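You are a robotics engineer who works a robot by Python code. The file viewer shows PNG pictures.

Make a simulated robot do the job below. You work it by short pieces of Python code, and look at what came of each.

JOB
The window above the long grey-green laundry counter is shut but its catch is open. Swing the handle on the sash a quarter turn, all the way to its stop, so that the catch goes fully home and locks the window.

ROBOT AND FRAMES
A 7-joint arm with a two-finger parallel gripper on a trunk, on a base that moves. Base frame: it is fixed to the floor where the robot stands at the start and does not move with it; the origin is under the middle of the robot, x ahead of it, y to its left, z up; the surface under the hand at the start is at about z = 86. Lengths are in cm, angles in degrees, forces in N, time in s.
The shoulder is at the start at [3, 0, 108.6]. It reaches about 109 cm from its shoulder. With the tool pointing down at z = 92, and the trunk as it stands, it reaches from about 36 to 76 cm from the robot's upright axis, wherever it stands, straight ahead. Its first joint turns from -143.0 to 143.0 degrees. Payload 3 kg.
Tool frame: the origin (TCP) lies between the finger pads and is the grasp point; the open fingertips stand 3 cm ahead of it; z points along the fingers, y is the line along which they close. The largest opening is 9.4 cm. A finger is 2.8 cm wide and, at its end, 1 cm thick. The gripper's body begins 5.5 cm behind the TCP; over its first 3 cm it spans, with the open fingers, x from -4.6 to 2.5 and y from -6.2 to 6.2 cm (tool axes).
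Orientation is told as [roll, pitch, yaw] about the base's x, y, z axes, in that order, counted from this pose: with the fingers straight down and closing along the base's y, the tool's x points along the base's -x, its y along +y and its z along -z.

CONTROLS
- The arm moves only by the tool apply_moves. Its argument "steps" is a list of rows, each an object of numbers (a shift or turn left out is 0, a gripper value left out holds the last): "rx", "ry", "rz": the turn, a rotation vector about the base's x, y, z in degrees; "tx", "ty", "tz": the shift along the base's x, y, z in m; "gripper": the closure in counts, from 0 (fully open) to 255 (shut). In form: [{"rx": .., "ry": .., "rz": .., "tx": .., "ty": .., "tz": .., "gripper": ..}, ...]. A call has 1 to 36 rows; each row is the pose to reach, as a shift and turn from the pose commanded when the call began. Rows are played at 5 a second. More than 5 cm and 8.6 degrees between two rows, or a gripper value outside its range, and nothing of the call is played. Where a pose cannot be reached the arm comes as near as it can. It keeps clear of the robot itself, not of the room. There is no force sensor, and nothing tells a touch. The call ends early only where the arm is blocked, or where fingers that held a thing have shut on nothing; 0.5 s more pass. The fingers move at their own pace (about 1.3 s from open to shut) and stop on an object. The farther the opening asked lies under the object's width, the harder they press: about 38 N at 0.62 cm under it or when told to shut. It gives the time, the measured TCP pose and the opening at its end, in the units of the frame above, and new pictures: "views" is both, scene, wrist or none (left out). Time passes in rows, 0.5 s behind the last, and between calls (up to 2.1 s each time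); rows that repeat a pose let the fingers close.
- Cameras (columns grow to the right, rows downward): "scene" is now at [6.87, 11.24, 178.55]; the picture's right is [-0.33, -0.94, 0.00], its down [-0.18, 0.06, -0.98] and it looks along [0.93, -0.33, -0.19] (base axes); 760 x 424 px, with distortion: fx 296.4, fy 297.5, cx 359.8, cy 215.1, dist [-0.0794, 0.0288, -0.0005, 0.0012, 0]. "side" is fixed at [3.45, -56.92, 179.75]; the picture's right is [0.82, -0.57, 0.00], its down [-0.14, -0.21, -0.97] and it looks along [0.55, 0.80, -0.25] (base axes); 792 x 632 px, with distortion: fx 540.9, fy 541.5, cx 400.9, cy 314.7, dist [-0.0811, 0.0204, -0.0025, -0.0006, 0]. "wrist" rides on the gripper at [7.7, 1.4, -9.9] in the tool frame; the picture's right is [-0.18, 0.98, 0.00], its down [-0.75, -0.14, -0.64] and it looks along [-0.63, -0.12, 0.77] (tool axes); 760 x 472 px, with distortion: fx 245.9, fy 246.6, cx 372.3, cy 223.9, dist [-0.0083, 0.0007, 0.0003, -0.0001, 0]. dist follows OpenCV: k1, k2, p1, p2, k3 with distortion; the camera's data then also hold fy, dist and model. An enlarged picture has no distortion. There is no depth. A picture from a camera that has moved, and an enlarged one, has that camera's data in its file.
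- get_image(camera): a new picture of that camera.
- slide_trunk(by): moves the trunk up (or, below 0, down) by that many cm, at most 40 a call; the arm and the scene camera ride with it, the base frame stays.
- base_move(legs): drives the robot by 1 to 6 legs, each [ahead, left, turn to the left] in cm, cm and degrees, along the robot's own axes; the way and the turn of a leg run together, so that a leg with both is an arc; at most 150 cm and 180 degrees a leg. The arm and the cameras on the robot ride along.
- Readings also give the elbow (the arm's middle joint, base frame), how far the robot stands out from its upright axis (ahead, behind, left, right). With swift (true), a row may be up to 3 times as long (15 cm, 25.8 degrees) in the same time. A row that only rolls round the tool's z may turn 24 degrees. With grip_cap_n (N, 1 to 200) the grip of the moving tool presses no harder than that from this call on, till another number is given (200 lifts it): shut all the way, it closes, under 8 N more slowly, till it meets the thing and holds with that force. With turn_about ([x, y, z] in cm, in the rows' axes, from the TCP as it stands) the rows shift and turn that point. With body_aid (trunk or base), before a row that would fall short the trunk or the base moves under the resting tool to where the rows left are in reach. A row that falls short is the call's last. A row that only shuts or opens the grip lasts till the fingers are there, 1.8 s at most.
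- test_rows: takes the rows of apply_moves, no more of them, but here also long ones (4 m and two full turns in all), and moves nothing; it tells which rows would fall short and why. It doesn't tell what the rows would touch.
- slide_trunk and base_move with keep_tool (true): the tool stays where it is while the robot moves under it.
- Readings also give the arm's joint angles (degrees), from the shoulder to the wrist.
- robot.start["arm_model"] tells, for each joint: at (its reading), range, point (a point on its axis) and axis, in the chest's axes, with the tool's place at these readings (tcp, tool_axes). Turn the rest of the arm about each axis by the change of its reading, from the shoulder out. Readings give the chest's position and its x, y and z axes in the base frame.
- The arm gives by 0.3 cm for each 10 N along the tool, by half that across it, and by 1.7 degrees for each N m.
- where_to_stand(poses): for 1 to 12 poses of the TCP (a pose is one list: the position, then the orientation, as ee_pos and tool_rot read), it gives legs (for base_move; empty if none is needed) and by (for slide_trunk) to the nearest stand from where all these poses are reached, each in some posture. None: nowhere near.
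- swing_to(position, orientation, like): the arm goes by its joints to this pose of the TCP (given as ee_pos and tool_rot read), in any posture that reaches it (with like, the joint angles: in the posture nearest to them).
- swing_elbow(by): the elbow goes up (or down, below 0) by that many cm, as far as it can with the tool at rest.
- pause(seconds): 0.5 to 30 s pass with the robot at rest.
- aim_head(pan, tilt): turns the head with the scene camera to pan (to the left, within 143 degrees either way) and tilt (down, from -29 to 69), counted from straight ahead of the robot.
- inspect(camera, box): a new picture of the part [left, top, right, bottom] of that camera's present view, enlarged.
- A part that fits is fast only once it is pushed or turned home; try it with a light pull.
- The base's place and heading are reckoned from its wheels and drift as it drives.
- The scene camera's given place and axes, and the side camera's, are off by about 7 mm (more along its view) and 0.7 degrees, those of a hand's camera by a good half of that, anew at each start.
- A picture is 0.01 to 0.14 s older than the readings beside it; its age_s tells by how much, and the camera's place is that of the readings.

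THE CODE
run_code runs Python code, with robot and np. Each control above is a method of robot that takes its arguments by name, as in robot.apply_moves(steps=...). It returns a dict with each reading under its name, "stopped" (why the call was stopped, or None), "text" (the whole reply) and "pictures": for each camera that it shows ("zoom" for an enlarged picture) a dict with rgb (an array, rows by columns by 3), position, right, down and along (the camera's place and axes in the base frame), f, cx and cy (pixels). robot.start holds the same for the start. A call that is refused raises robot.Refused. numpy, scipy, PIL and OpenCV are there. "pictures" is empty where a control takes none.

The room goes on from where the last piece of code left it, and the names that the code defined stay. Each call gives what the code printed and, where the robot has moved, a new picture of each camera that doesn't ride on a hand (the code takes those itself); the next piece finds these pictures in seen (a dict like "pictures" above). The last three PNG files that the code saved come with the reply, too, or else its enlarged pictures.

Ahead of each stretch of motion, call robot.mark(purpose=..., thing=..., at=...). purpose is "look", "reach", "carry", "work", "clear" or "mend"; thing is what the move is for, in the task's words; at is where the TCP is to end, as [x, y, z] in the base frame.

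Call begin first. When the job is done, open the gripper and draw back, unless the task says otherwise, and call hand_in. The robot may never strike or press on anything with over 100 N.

Request:
begin()

```text
The code runs in /workdir/runs/start0.
time_s: 0.0
ee_pos: [38.98, 41.37, 99.75]
tool_rot: [-0.1, 0.0, 0.1]
opening: 9.4
joint angles: [-41.1, 16.4, -8.3, 21.6, 15.7, 14.7, 42.5]
elbow: [28.31, 31.36, 141.27]
trunk travel left (down, up): [-17.8, 21.2]
robot x, y, heading: [-0.05, 0.49, -0.0]
stands out: [45.7, 29.2, 48.0, 26.8]
chest position: [0.28, 0.47, 117.02]
chest axes: [[1.0, 0.0, -0.0019], [0.0, 1.0, -0.0034], [0.0019, 0.0034, 1.0]]
head pan, tilt: [-19.4, 11.1]
at 0 s; pictures: scene, side
```

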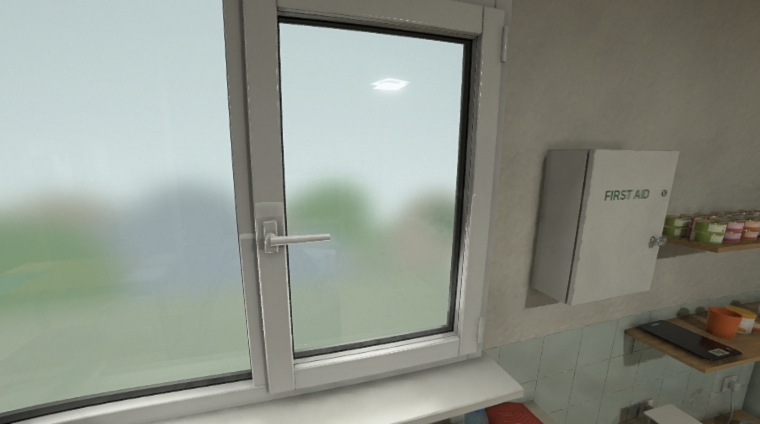

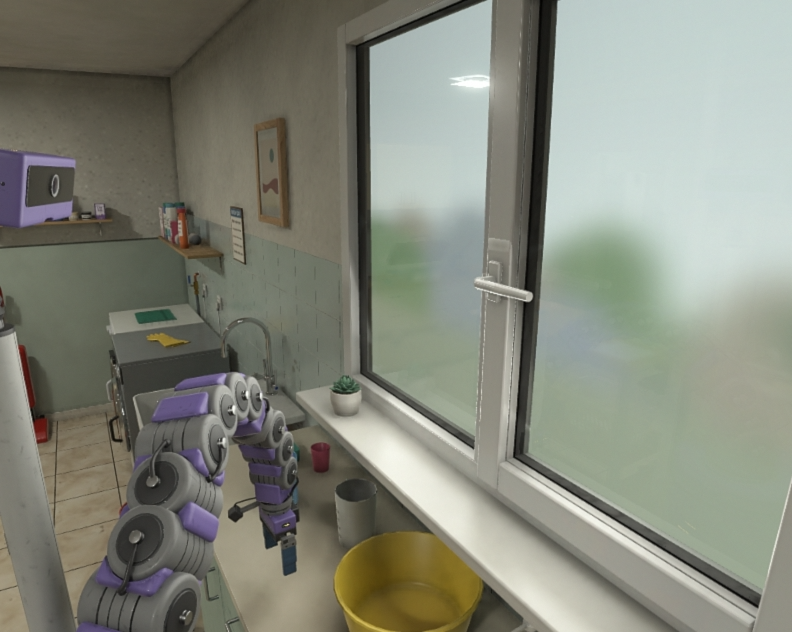

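```python
import json
from PIL import Image
print({k:(v if k not in('pictures',) else list(v)) for k,v in robot.start.items()})
a=robot.inspect(camera='scene',box=[230,190,350,280])
b=robot.inspect(camera='side',box=[450,225,560,325])
za=a['pictures']['zoom'];zb=b['pictures']['zoom']
for z in (za,zb): print({k:(v if k!='rgb' else v.shape) for k,v in z.items()})
Image.fromarray(za['rgb']).save('za.png');Image.fromarray(zb['rgb']).save('zb.png')
w=robot.get_image(camera='wrist');Image.fromarray(w['pictures']['wrist']['rgb']).save('w.png')
```

```text
{'stopped': None, 'text': 'time_s: 0.0\nee_pos: [38.98, 41.37, 99.75]\ntool_rot: [-0.1, 0.0, 0.1]\nopening: 9.4\njoint angles: [-41.1, 16.4, -8.3, 21.6, 15.7, 14.7, 42.5]\nelbow: [28.31, 31.36, 141.27]\ntrunk travel left (down, up): [-17.8, 21.2]\nrobot x, y, heading: [-0.05, 0.49, -0.0]\nstands out: [45.7, 29.2, 48.0, 26.8]\nchest position: [0.28, 0.47, 117.02]\nchest axes: [[1.0, 0.0, -0.0019], [0.0, 1.0, -0.0034], [0.0019, 0.0034, 1.0]]\nhead pan, tilt: [-19.4, 11.1]', 'time_s': 0.0, 'ee_pos': [38.98, 41.37, 99.75], 'tool_rot': [-0.1, 0.0, 0.1], 'opening': 9.4, 'joint angles': [-41.1, 16.4, -8.3, 21.6, 15.7, 14.7, 42.5], 'elbow': [28.31, 31.36, 141.27], 'trunk travel left (down, up)': [-17.8, 21.2], 'robot x, y, heading': [-0.05, 0.49, -0.0], 'stands out': [45.7, 29.2, 48.0, 26.8], 'chest position': [0.28, 0.47, 117.02], 'chest axes': [[1.0, 0.0, -0.0019], [0.0, 1.0, -0.0034], [0.0019, 0.0034, 1.0]], 'head pan, tilt': [-19.4, 11.1], 'pictures': ['scene', 'wrist', 'side'], 'arm_model': {'at': [-41.12, 16.35, -8.31, 21.63, 15.67, 14.72, 42.45], 'range': [[-141.0, 141.0], [-24.0, 37.0], [-36.0, 36.0], [-17.0, 37.0], [-164.0, 164.0], [-39.0, 39.0], [-172.0, 172.0]], 'point': [[2.8, -0.37, -8.41], [6.98, 3.25, 12.39], [14.04, 10.7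, 21.32], [28.13, 30.98, 24.51], [31.65, 34.21, 19.65], [38.57, 40.6, 2.8], [38.58, 40.63, -3.2]], 'axis': [[0.0019, 0.0034, -1.0], [-1.973, 2.2599, 0.0039], [0.99, 0.8669, -1.5061], [-3.1703, 2.3218, -0.7475], [0.5156, 0.4743, -0.7136], [-2.0255, 2.2129, 0.0073], [0.0025, 0.0056, -1.0]], 'slides': [False, False, False, False, False, False, False], 'tcp': [38.62, 40.71, -16.7], 'tool_axes': [[-1.0, -0.0003, -0.0025], [-0.0003, 1.0, 0.0056], [0.0025, 0.0056, -1.0]]}}
{'position': array([  6.87,  11.24, 178.55]), 'right': array([-0.3317, -0.9434,  0.0038]), 'down': array([-0.1827,  0.0603, -0.9813]), 'along': array([ 0.9255, -0.3262, -0.1924]), 'f': 1368.1, 'cx': 708.2, 'cy': 116.9, 'age_s': 0.033, 'rgb': (422, 760, 3)}
{'position': array([  3.45, -56.92, 179.75]), 'right': array([ 0.8232, -0.5678,  0.    ]), 'down': array([-0.1445, -0.2096, -0.9671]), 'along': array([ 0.5491,  0.796 , -0.2546]), 'f': 3396.3, 'cx': -262.5, 'cy': 566.4, 'age_s': 0.106, 'rgb': (632, 792, 3)}
at 0 s; pictures: za.png, zb.png, w.png
```

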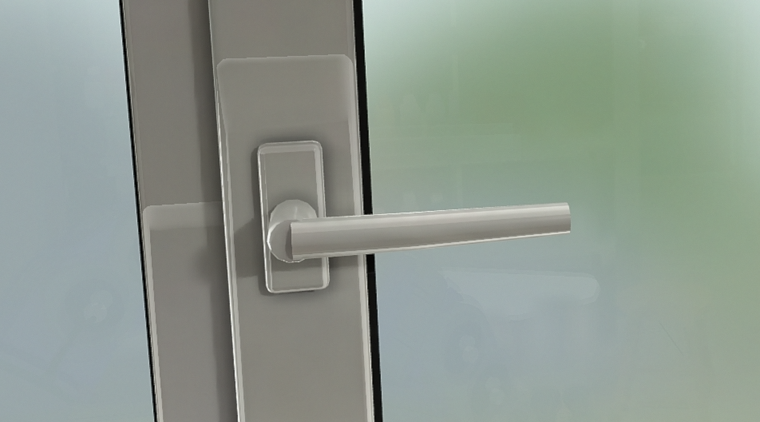

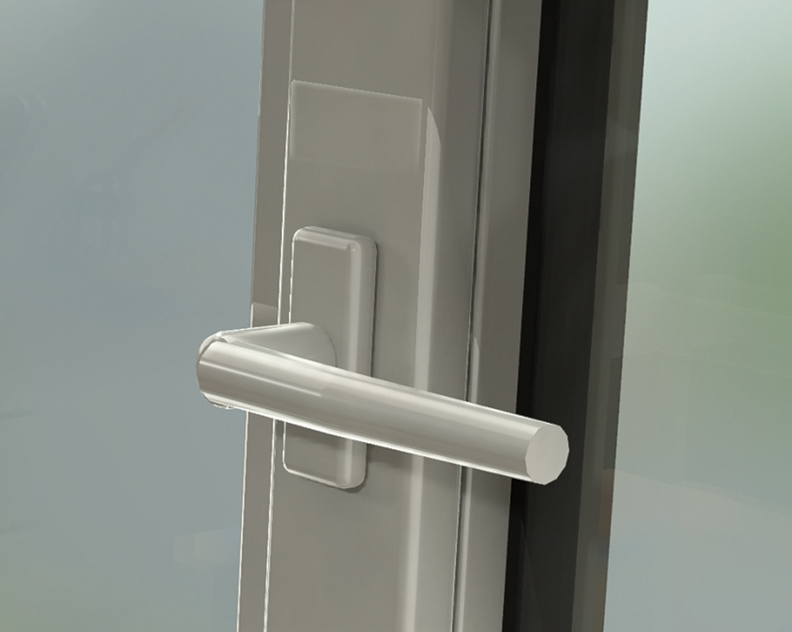

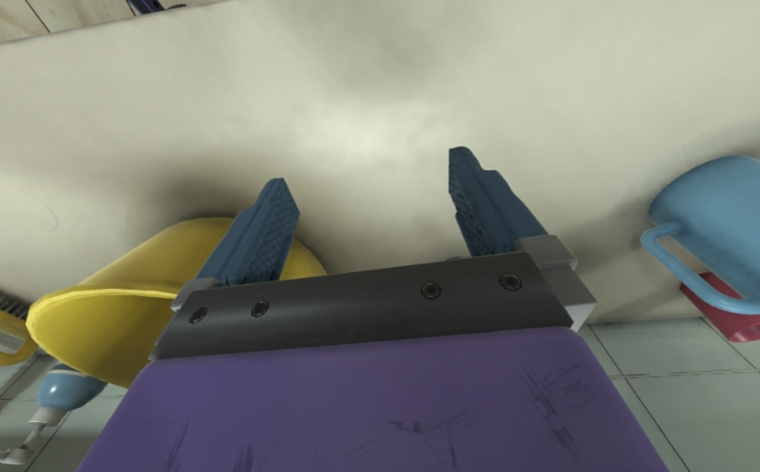

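```python
import cv2
def ray(p,u,v):
    if 'dist' in p and p['dist'] is not None:
        K=np.array([[p['f'],0,p['cx']],[0,p.get('fy',p['f']),p['cy']],[0,0,1]])
        x,y=cv2.undistortPoints(np.array([[[u,v]]],float),K,np.array(p['dist'],float))[0,0]
    else:
        x,y=(u-p['cx'])/p['f'],(v-p['cy'])/p['f']
    d=np.array(p['along'])+x*np.array(p['right'])+y*np.array(p['down'])
    return np.array(p['position'],float),d/np.linalg.norm(d)
def tri(*rs):
    A=np.zeros((3,3));B=np.zeros(3)
    for o,d in rs:
        M=np.eye(3)-np.outer(d,d);A+=M;B+=M@o
    X=np.linalg.solve(A,B)
    return X.round(2),[round(float(np.linalg.norm(np.cross(X-o,d))),2) for o,d in rs]
def proj(p,X):
    d=np.array(X,float)-p['position']
    c=np.array([d@p['right'],d@p['down'],d@p['along']])
    if 'dist' in p and p['dist'] is not None:
        K=np.array([[p['f'],0,p['cx']],[0,p.get('fy',p['f']),p['cy']],[0,0,1]])
        return cv2.projectPoints(c[None],np.zeros(3),np.zeros(3),K,np.array(p['dist'],float))[0][0,0]
    return np.array([p['cx']+p['f']*c[0]/c[2],p['cy']+p['f']*c[1]/c[2]])
for n,(p1,p2) in dict(tip=((569,218),(547,454)),hubfront=((290,241),(208,370)),roseTL=((260,146),(294,231)),roseTR=((319,143),(357,239)),roseBL=((268,291),(285,470)),roseBR=((326,286),(348,488)),labTL=((217,60),(291,81)),labTR=((350,56),(422,99))).items():
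    print(n,tri(ray(za,*p1),ray(zb,*p2)))
S=robot.start['pictures']
print({k:v for k,v in S['scene'].items() if k!='rgb'})
sc,sd=S['scene'],S['side']
print('glass BL',tri(ray(sc,294,353),ray(sd,524,455)))
print('glass left pane BR',tri(ray(sc,250,372),ray(sd,475,440)))
for n in ('scene','side'):
    Image.fromarray(S[n]['rgb']).resize((S[n]['rgb'].shape[1]*2,S[n]['rgb'].shape[0]*2),Image.LANCZOS).save(n+'.png')
```

```text
tip (array([ 64.61,  -2.57, 161.98]), [0.36, 0.36])
hubfront (array([ 64.58,   9.38, 162.04]), [0.36, 0.36])
roseTL (array([ 68.37,  10.29, 165.35]), [0.38, 0.38])
roseTR (array([ 68.29,   7.81, 165.4 ]), [0.32, 0.32])
roseBL (array([ 68.49,  10.32, 158.66]), [0.42, 0.42])
roseBR (array([ 68.46,   7.81, 158.64]), [0.42, 0.42])
labTL (array([ 69.47,  11.83, 169.14]), [0.3, 0.3])
labTR (array([ 68.84,   6.26, 169.2 ]), [0.26, 0.26])
{'position': array([  6.87,  11.24, 178.55]), 'right': array([-0.3317, -0.9434,  0.0038]), 'down': array([-0.1827,  0.0603, -0.9813]), 'along': array([ 0.9255, -0.3262, -0.1924]), 'f': 296.4, 'cx': 359.8, 'cy': 215.1, 'fy': 297.5, 'dist': array([-0.0794,  0.0288, -0.0005,  0.0012,  0.    ]), 'model': 'radial', 'age_s': 0.033}
glass BL (array([ 74.92,   4.99, 128.74]), [0.68, 0.68])
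glass left pane BR (array([ 72.29,  15.92, 127.88]), [0.54, 0.54])
at 0 s; pictures: scene.png, side.png
```

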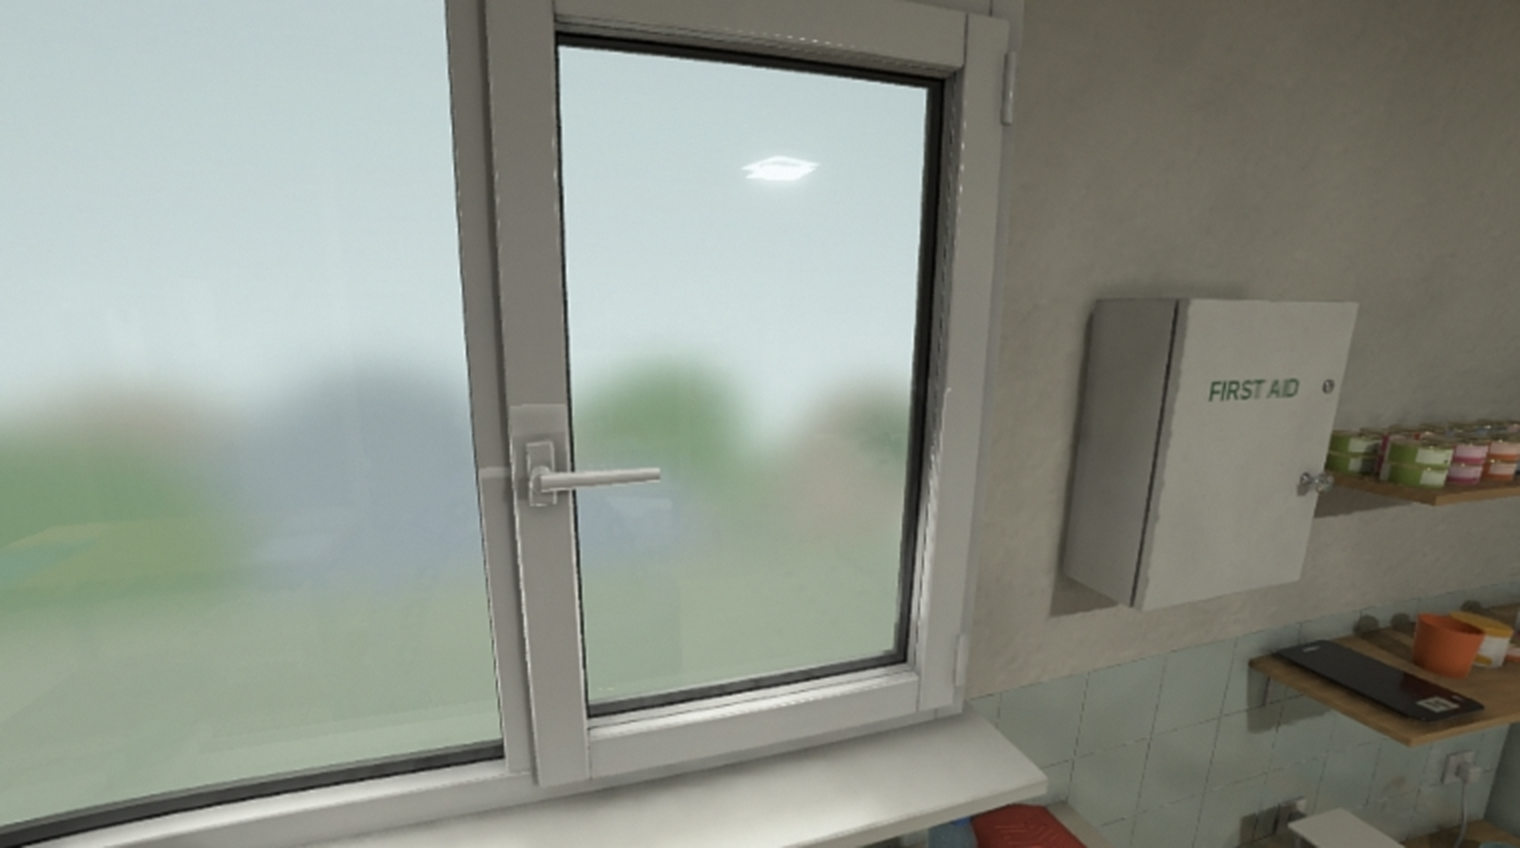

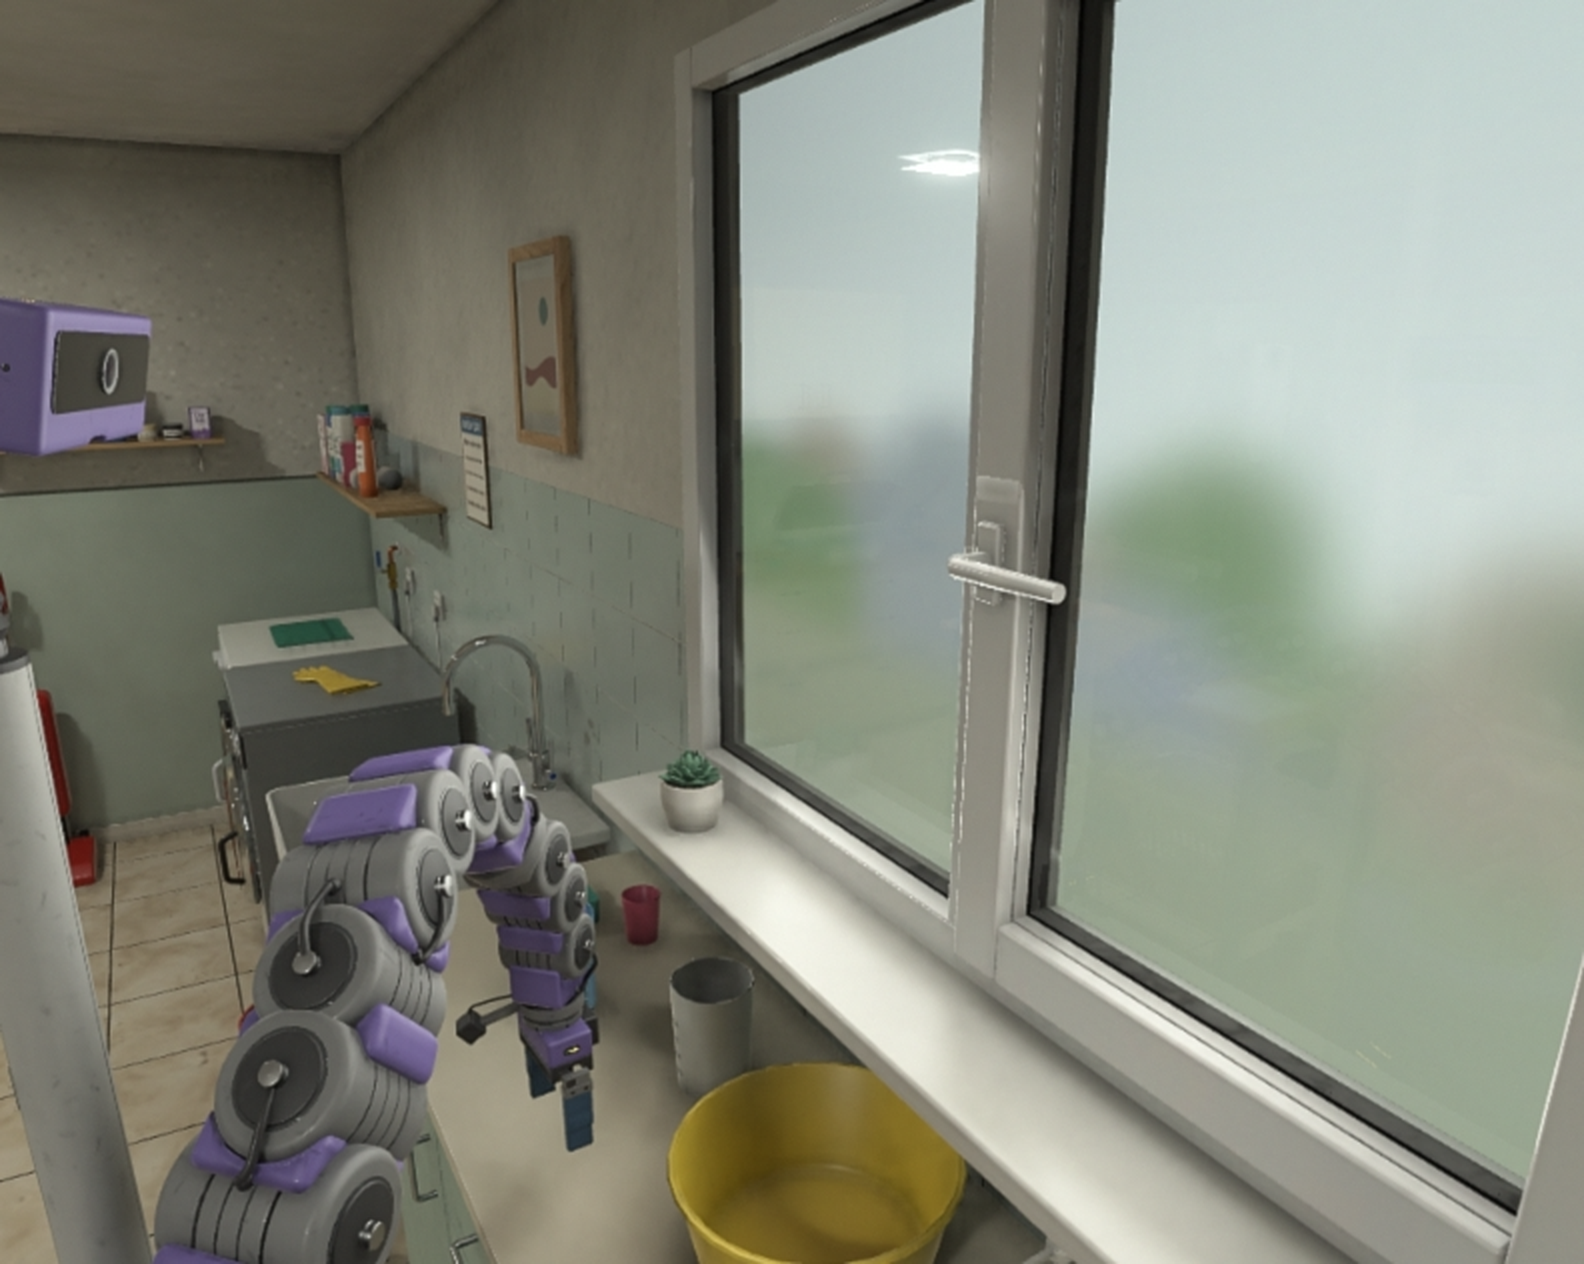

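```python
from scipy.spatial.transform import Rotation as Ro, Slerp
def plane(p,a,b):
    o,d1=ray(p,*a);_,d2=ray(p,*b);n=np.cross(d1,d2);n/=np.linalg.norm(n);return n,n@o
def line(P1,P2,y=10):
    d=np.cross(P1[0],P2[0]);d/=np.linalg.norm(d)
    X=np.linalg.solve(np.array([P1[0],P2[0],[0,1,0]]),[P1[1],P2[1],y]);return X.round(1),d.round(3)
print('sill',line(plane(sc,(522,388),(375,422)),plane(sd,(297,394),(545,622))))
print('sash bottom',line(plane(sc,(295,388),(459,355)),plane(sd,(498,488),(690,620))))
# wall direction from horizontal lines in scene
P1=plane(sc,(279,16),(477,37));P2=plane(sc,(295,358),(453,331));d=np.cross(P1[0],P2[0]);print(d/np.linalg.norm(d))
for P in (P1,P2,plane(sd,(297,394),(545,622)),plane(sd,(514,458),(757,606)),plane(sd,(358,46),(470,1))):
    d=np.cross(P[0],[0,0,1]);print(np.degrees(np.arctan(d[0]/d[1])).round(2))
R0=np.diag([-1.,1,-1])
def rpy(R): return Ro.from_matrix(R@R0.T).as_euler('xyz',degrees=True)
def Rof(r): return Ro.from_euler('xyz',r,degrees=True).as_matrix()@R0
Rx=lambda a:Ro.from_euler('x',a,degrees=True).as_matrix()
Ry=lambda a:Ro.from_euler('y',a,degrees=True).as_matrix()
Rz=lambda a:Ro.from_euler('z',a,degrees=True).as_matrix()
hub=np.array([63.8,9.1,162.0])
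import warnings;warnings.simplefilter('ignore')
for name,a0 in (('A',-90),('B',90)):
    poses=[]
    Rg=Rx(a0)@Ry(-90)@R0
    poses.append(list(hub+[-10,-7,0])+list(rpy(Rg)))
    for t in (0,30,60,88,94):
        poses.append(list(hub+Rx(t)@[0,-7,0])+list(rpy(Rx(t)@Rg)))
    poses.append(list(hub+[-12,0,-7])+list(rpy(Rx(89)@Rg)))
    print(name,np.round(poses,1).tolist())
    print(robot.where_to_stand(poses=[[float(x) for x in p] for p in poses])['text'])
```

```text
sill (array([ 20.6,  10. , 163.2]), array([ 0.248, -0.894, -0.372]))
sash bottom (array([ 29.8,  10. , 158.5]), array([-0.278,  0.915,  0.292]))
[ 0.08499931  0.99629587 -0.01302526]
6.64
3.87
3.26
2.93
2.2
A [[53.8, 2.1, 162.0, -90.0, 0.0, 90.0], [63.8, 2.1, 162.0, -90.0, 0.0, 90.0], [63.8, 3.0, 158.5, -90.0, -30.0, 90.0], [63.8, 5.6, 155.9, -90.0, -60.0, 90.0], [63.8, 8.9, 155.0, -90.0, -88.0, 90.0], [63.8, 9.6, 155.0, 90.0, -86.0, -90.0], [51.8, 9.1, 155.0, -90.0, -89.0, 90.0]]
legs: []
by: 0.0
B [[53.8, 2.1, 162.0, 90.0, 0.0, -90.0], [63.8, 2.1, 162.0, 90.0, 0.0, -90.0], [63.8, 3.0, 158.5, 90.0, 30.0, -90.0], [63.8, 5.6, 155.9, 90.0, 60.0, -90.0], [63.8, 8.9, 155.0, 90.0, 88.0, -90.0], [63.8, 9.6, 155.0, -90.0, 86.0, 90.0], [51.8, 9.1, 155.0, 90.0, 89.0, -90.0]]
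legs: []
by: 0.0
at 0 s; pictures: scene, side
```

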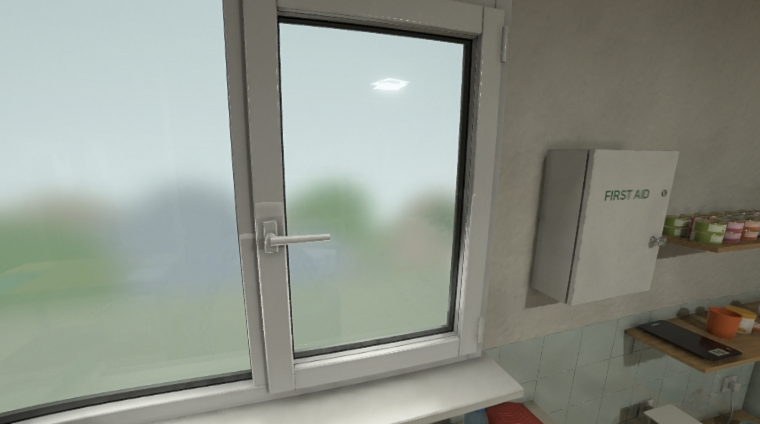

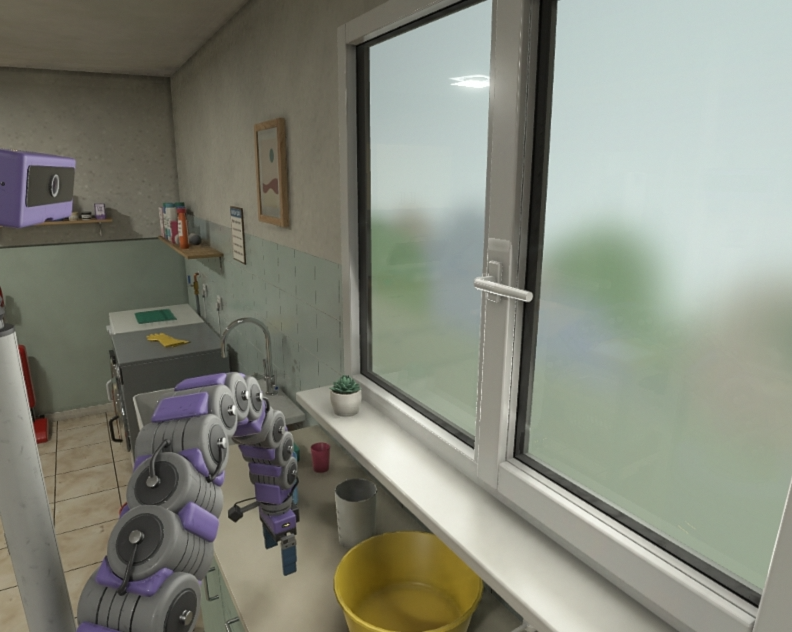

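```python
def hit(r,n,X0):
    o,d=r;n=np.array(n,float);return o+d*((np.array(X0)-o)@n)/(d@n)
nw=Rz(-3)@[1,0,0]
for n,uv in dict(BL=(269,392),BR=(476,352),TR=(504,10)).items(): print(n,hit(ray(sc,*uv),nw,[69.3,9,162]).round(1))
Z={}
for n,(c,bx) in dict(s1=('scene',[240,300,540,424]),s2=('scene',[240,0,540,100]),d1=('side',[440,410,792,632])).items():
    Z[n]=robot.inspect(camera=c,box=bx)['pictures']['zoom'];Image.fromarray(Z[n]['rgb']).save(n+'.png')
```

```text
BL [ 69.5  11.9 124.2]
BR [ 66.4 -45.9 123.3]
TR [ 66.4 -45.6 213.1]
at 0 s; pictures: s1.png, s2.png, d1.png
```

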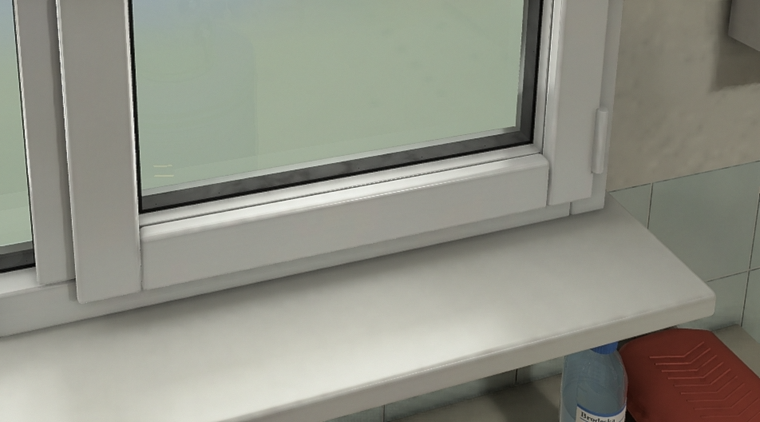

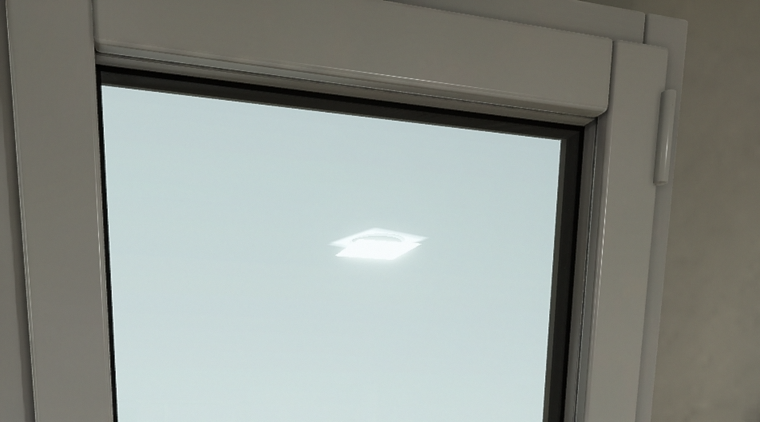

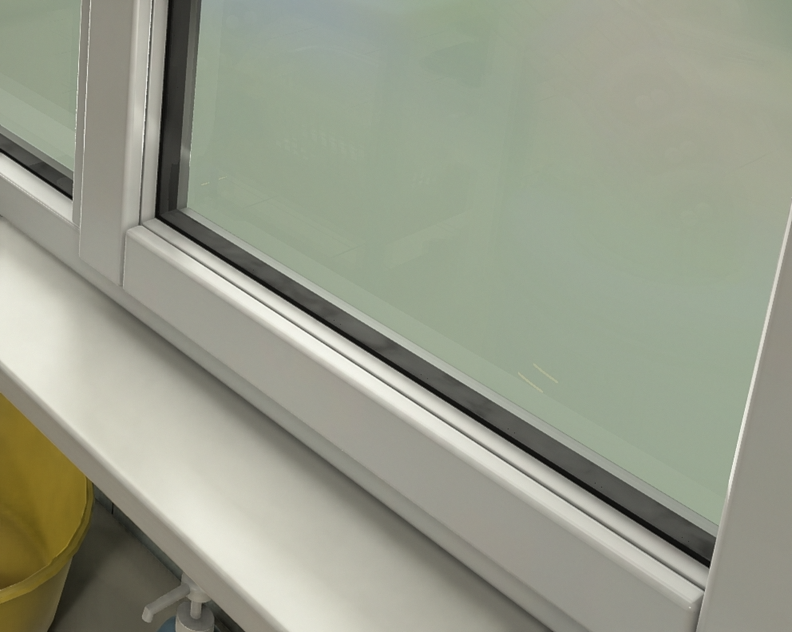

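```python
L=tri(ray(Z['s1'],141,240),ray(Z['d1'],125,233));Rr=tri(ray(Z['s1'],549,163),ray(Z['d1'],697,607));L2=tri(ray(Z['s1'],142,291),ray(Z['d1'],122,287))
print(L,Rr,L2, np.degrees(np.arctan2(L[0][0]-Rr[0][0],L[0][1]-Rr[0][1])))
for z in (119,120,121,122):
    print(z,hit(ray(Z['s1'],715,297),[0,0,1],[0,0,z]).round(1),hit(ray(Z['s1'],240,416),[0,0,1],[0,0,z]).round(1),hit(ray(sd,297,394),[0,0,1],[0,0,z]).round(1),hit(ray(Z['s1'],606,209),[0,0,1],[0,0,z]).round(1))
# check side camera against the known gripper
p0=np.array(robot.start['ee_pos']);Rs=Rof(robot.start['tool_rot'])
for s in (-1,1): print(proj(sd,p0+Rs@[0,s*5.2,3]))
g=robot.inspect(camera='side',box=[215,470,335,590])['pictures']['zoom'];im=g['rgb'].copy()
for s in (-1,1):
    for dx in(-1.4,1.4):
        for yy in (4.7,5.7): cv2.circle(im,tuple(int(x) for x in proj(g,p0+Rs@[dx,s*yy,3])),2,(255,0,0),-1)
Image.fromarray(im).save('g.png')
def rows(poses,p0,Rs,grip=None):
    out=[]
    for i,(p,R) in enumerate(poses):
        rv=Ro.from_matrix(R@Rs.T).as_rotvec(degrees=True);t=(np.array(p)-p0)/100
        r=dict(rx=rv[0],ry=rv[1],rz=rv[2],tx=t[0],ty=t[1],tz=t[2]);r={k:float(v) for k,v in r.items()}
        if grip is not None: r['gripper']=int(grip[i] if hasattr(grip,'__len__') else grip)
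        out.append(r)
    return out
W=Rz(-3)
for name,a0 in (('A',-90),('B',90)):
    Rg=W@Rx(a0)@Ry(-90)@R0
    pre=hub+W@[-11,-7,0]
    sl=Slerp([0,1],Ro.from_matrix([Rs,Rg]))
    ps=[(p0+(pre-p0)*np.array([s**2,s**1.5,s]),sl(s).as_matrix()) for s in np.linspace(0,1,21)[1:]]
    ps+=[(hub+W@[-5,-7,0],Rg)]
    ps+=[(hub+W@Rx(t)@[0,-7,0],W@Rx(t)@W.T@Rg) for t in (0,15,30,45,60,75,90,95)]
    ps+=[(hub+W@[-d,0,-7],W@Rx(90)@W.T@Rg) for d in (5,10,15)]
    print(name,robot.test_rows(steps=rows(ps,p0,Rs))['text'])
```

```text
(array([ 69.07,   5.67, 128.31]), [0.7, 0.7]) (array([ 66.79, -39.99, 128.24]), [0.47, 0.47]) (array([ 69.14,   5.8 , 122.74]), [0.59, 0.59]) 2.8586500957256353
119 [ 53.7 -51.3 119. ] [ 57.4  -1.  119. ] [ 59.9  76.9 119. ] [ 68.6 -50.5 119. ]
120 [ 52.9 -50.3 120. ] [ 56.6  -0.7 120. ] [ 59.   74.7 120. ] [ 67.5 -49.4 120. ]
121 [ 52.1 -49.2 121. ] [ 55.7  -0.5 121. ] [ 58.   72.5 121. ] [ 66.5 -48.4 121. ]
122 [ 51.4 -48.2 122. ] [ 54.9  -0.3 122. ] [ 57.1  70.3 122. ] [ 65.5 -47.3 122. ]
[292.13534643 570.73025568]
[273.70452702 544.81995642]
A every row is in reach
B would fall short: row 28 (row 28: joint 6 at its end (1 is at the shoulder); short by 1.2 cm and 236.0 degrees; another posture of the arm reaches the last pose; with body_aid the robot looks for a place from which the rows are in reach)
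at 0 s; pictures: scene, side, g.png
```

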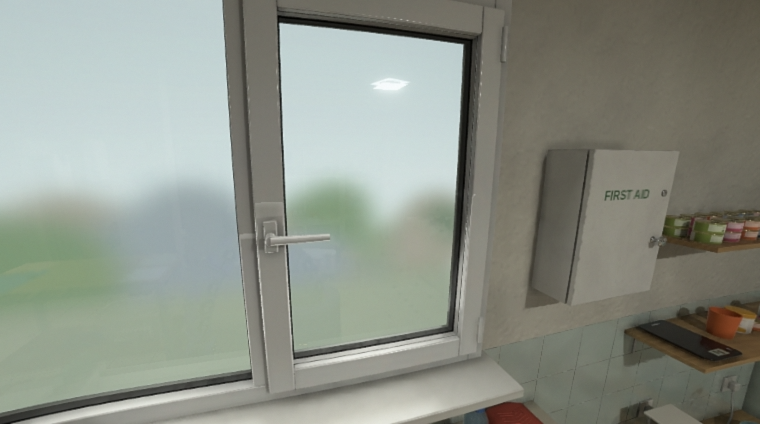

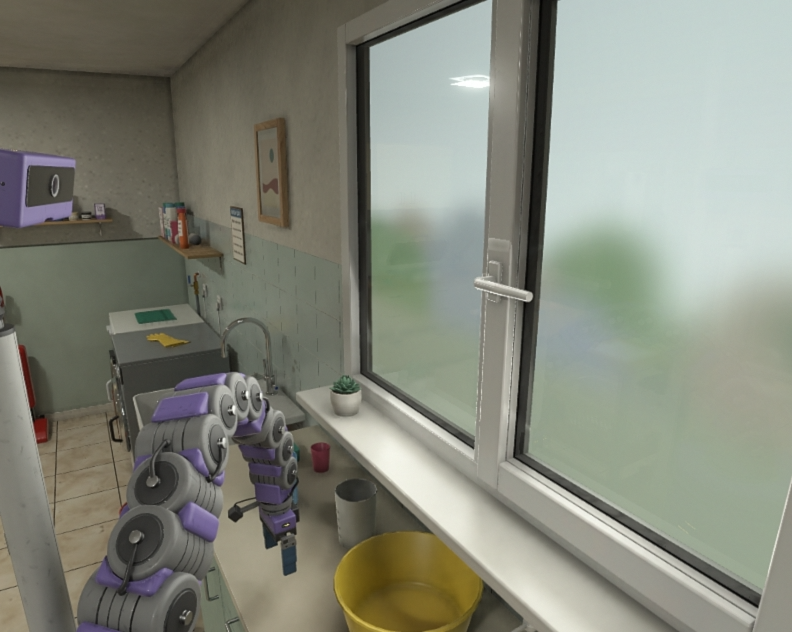

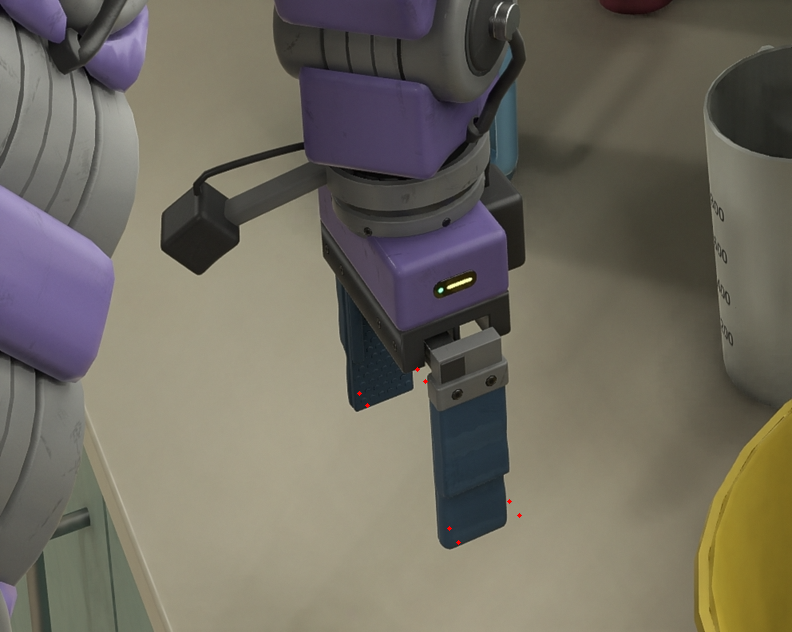

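```python
W=Rz(-2.9);Rg=W@Rx(-90)@Ry(-90)@R0
hub=np.array([65.0,9.3,162.0])
pre=hub+W@[-10,-7.5,0]
sl=Slerp([0,1],Ro.from_matrix([Rs,Rg]))
def ease(n,k=3):
    v=np.minimum(np.minimum(np.arange(1,n+1),np.arange(n,0,-1)),k).astype(float);return np.clip(np.cumsum(v)/v.sum(),0,1)
ss=np.linspace(0,1,400);C=np.array([p0+(pre-p0)*np.array([s**2.5,s**1.5,1-(1-s)**1.4]) for s in ss])
al=np.r_[0,np.cumsum(np.linalg.norm(np.diff(C,axis=0),axis=1))];print(al[-1]);al/=al[-1]
E=ease(21)
ps=[(np.array([np.interp(e,al,C[:,i]) for i in range(3)]),sl(e).as_matrix()) for e in E]
st=rows(ps,p0,Rs,grip=E*110)
t=robot.test_rows(steps=st)['text'];print(t)
if 'every row' in t:
    robot.mark(purpose='reach',thing='window handle',at=[float(x) for x in pre])
    r=robot.apply_moves(steps=st,views='wrist');print(r['text'])
    w1=r['pictures']['wrist'];Image.fromarray(w1['rgb']).save('w1.png')
```

```text
79.36515113550679
every row is in reach
time_s: 6.7
ee_pos: [54.36, 2.16, 162.12]
tool_rot: [-89.7, 0.0, 87.0]
opening: 5.24
joint angles: [-11.6, -4.9, 3.3, 27.8, -114.8, 6.0, 19.4]
elbow: [8.81, -1.39, 164.51]
joints allow a turn about the tool's z of: [190.0, -250.0]
trunk travel left (down, up): [-17.8, 21.2]
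robot x, y, heading: [-0.05, 0.49, -0.0]
stands out: [57.5, 29.3, 26.7, 26.8]
chest position: [0.09, 0.04, 117.12]
chest axes: [[1.0, 0.0, -0.001], [0.0, 1.0, -0.0005], [0.001, 0.0005, 1.0]]
head pan, tilt: [-19.4, 11.1]
at 7 s; pictures: scene, side, w1.png
```

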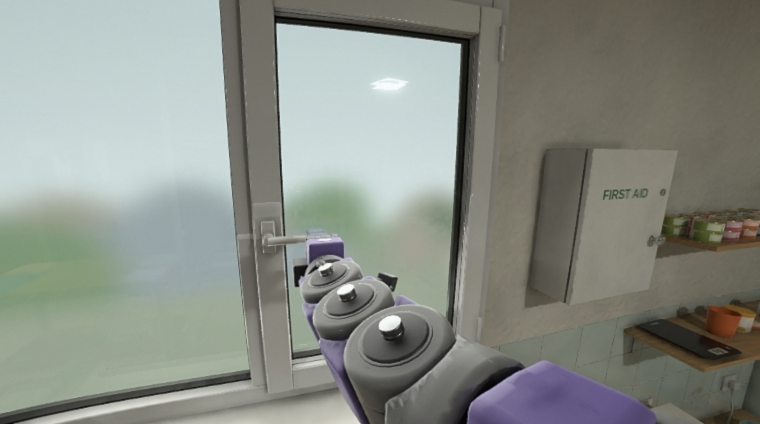

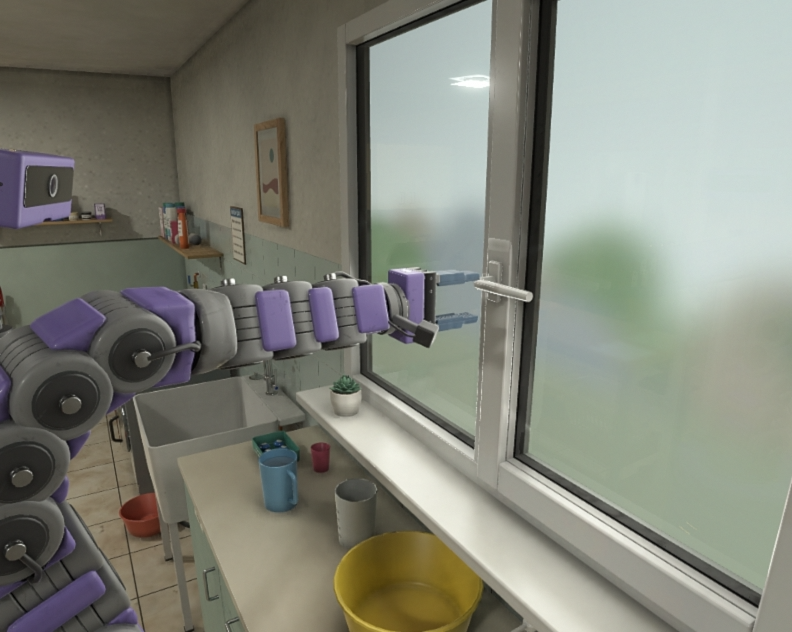

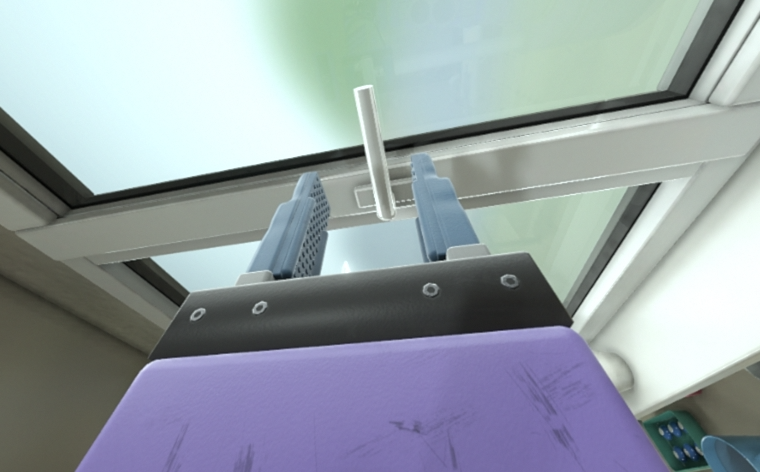

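```python
p1=np.array(r['ee_pos']);R1=Rof(r['tool_rot'])
zw=robot.inspect(camera='wrist',box=[270,70,480,240])['pictures']['zoom']
zs=robot.inspect(camera='side',box=[420,245,545,345])['pictures']['zoom']
zc=robot.inspect(camera='scene',box=[240,205,366,275])['pictures']['zoom']
for n,z in (('zw',zw),('zs',zs),('zc',zc)):
    print({k:(v if k!='rgb' else v.shape) for k,v in z.items()})
    im=cv2.resize(z['rgb'],None,fx=2,fy=2,interpolation=cv2.INTER_CUBIC)
    for s in (-1,1):
        for dx in(-1.4,1.4):
            for yy in (2.62,3.62): cv2.circle(im,tuple(int(x*2+.5) for x in proj(z,p1+R1@[dx,s*yy,3])),3,(255,0,0),-1)
    for X in (hub,hub+W@[0,-12,0]): cv2.circle(im,tuple(int(x*2+.5) for x in proj(z,X)),3,(0,0,255),-1)
    Image.fromarray(im).save(n+'.png')
```

```text
{'position': array([ 44.11,  -5.1 , 160.75]), 'right': array([ 0.0027,  0.1844, -0.9828]), 'down': array([-0.6012,  0.7857,  0.1458]), 'along': array([0.7991, 0.5906, 0.113 ]), 'f': 682.4, 'cx': 372.3, 'cy': 428.0, 'age_s': 0.042, 'rgb': (473, 760, 3)}
{'position': array([  3.45, -56.92, 179.75]), 'right': array([ 0.8232, -0.5678,  0.    ]), 'down': array([-0.1445, -0.2096, -0.9671]), 'along': array([ 0.5491,  0.796 , -0.2546]), 'f': 3400.2, 'cx': -120.4, 'cy': 439.9, 'age_s': 0.12, 'rgb': (632, 792, 3)}
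{'position': array([  6.72,  10.74, 178.55]), 'right': array([-3.317e-01, -9.434e-01,  8.000e-04]), 'down': array([-0.1819,  0.0631, -0.9813]), 'along': array([ 0.9257, -0.3256, -0.1925]), 'f': 1759.0, 'cx': 723.2, 'cy': 60.5, 'age_s': 0.047, 'rgb': (422, 760, 3)}
at 7 s; pictures: zw.png, zs.png, zc.png
```

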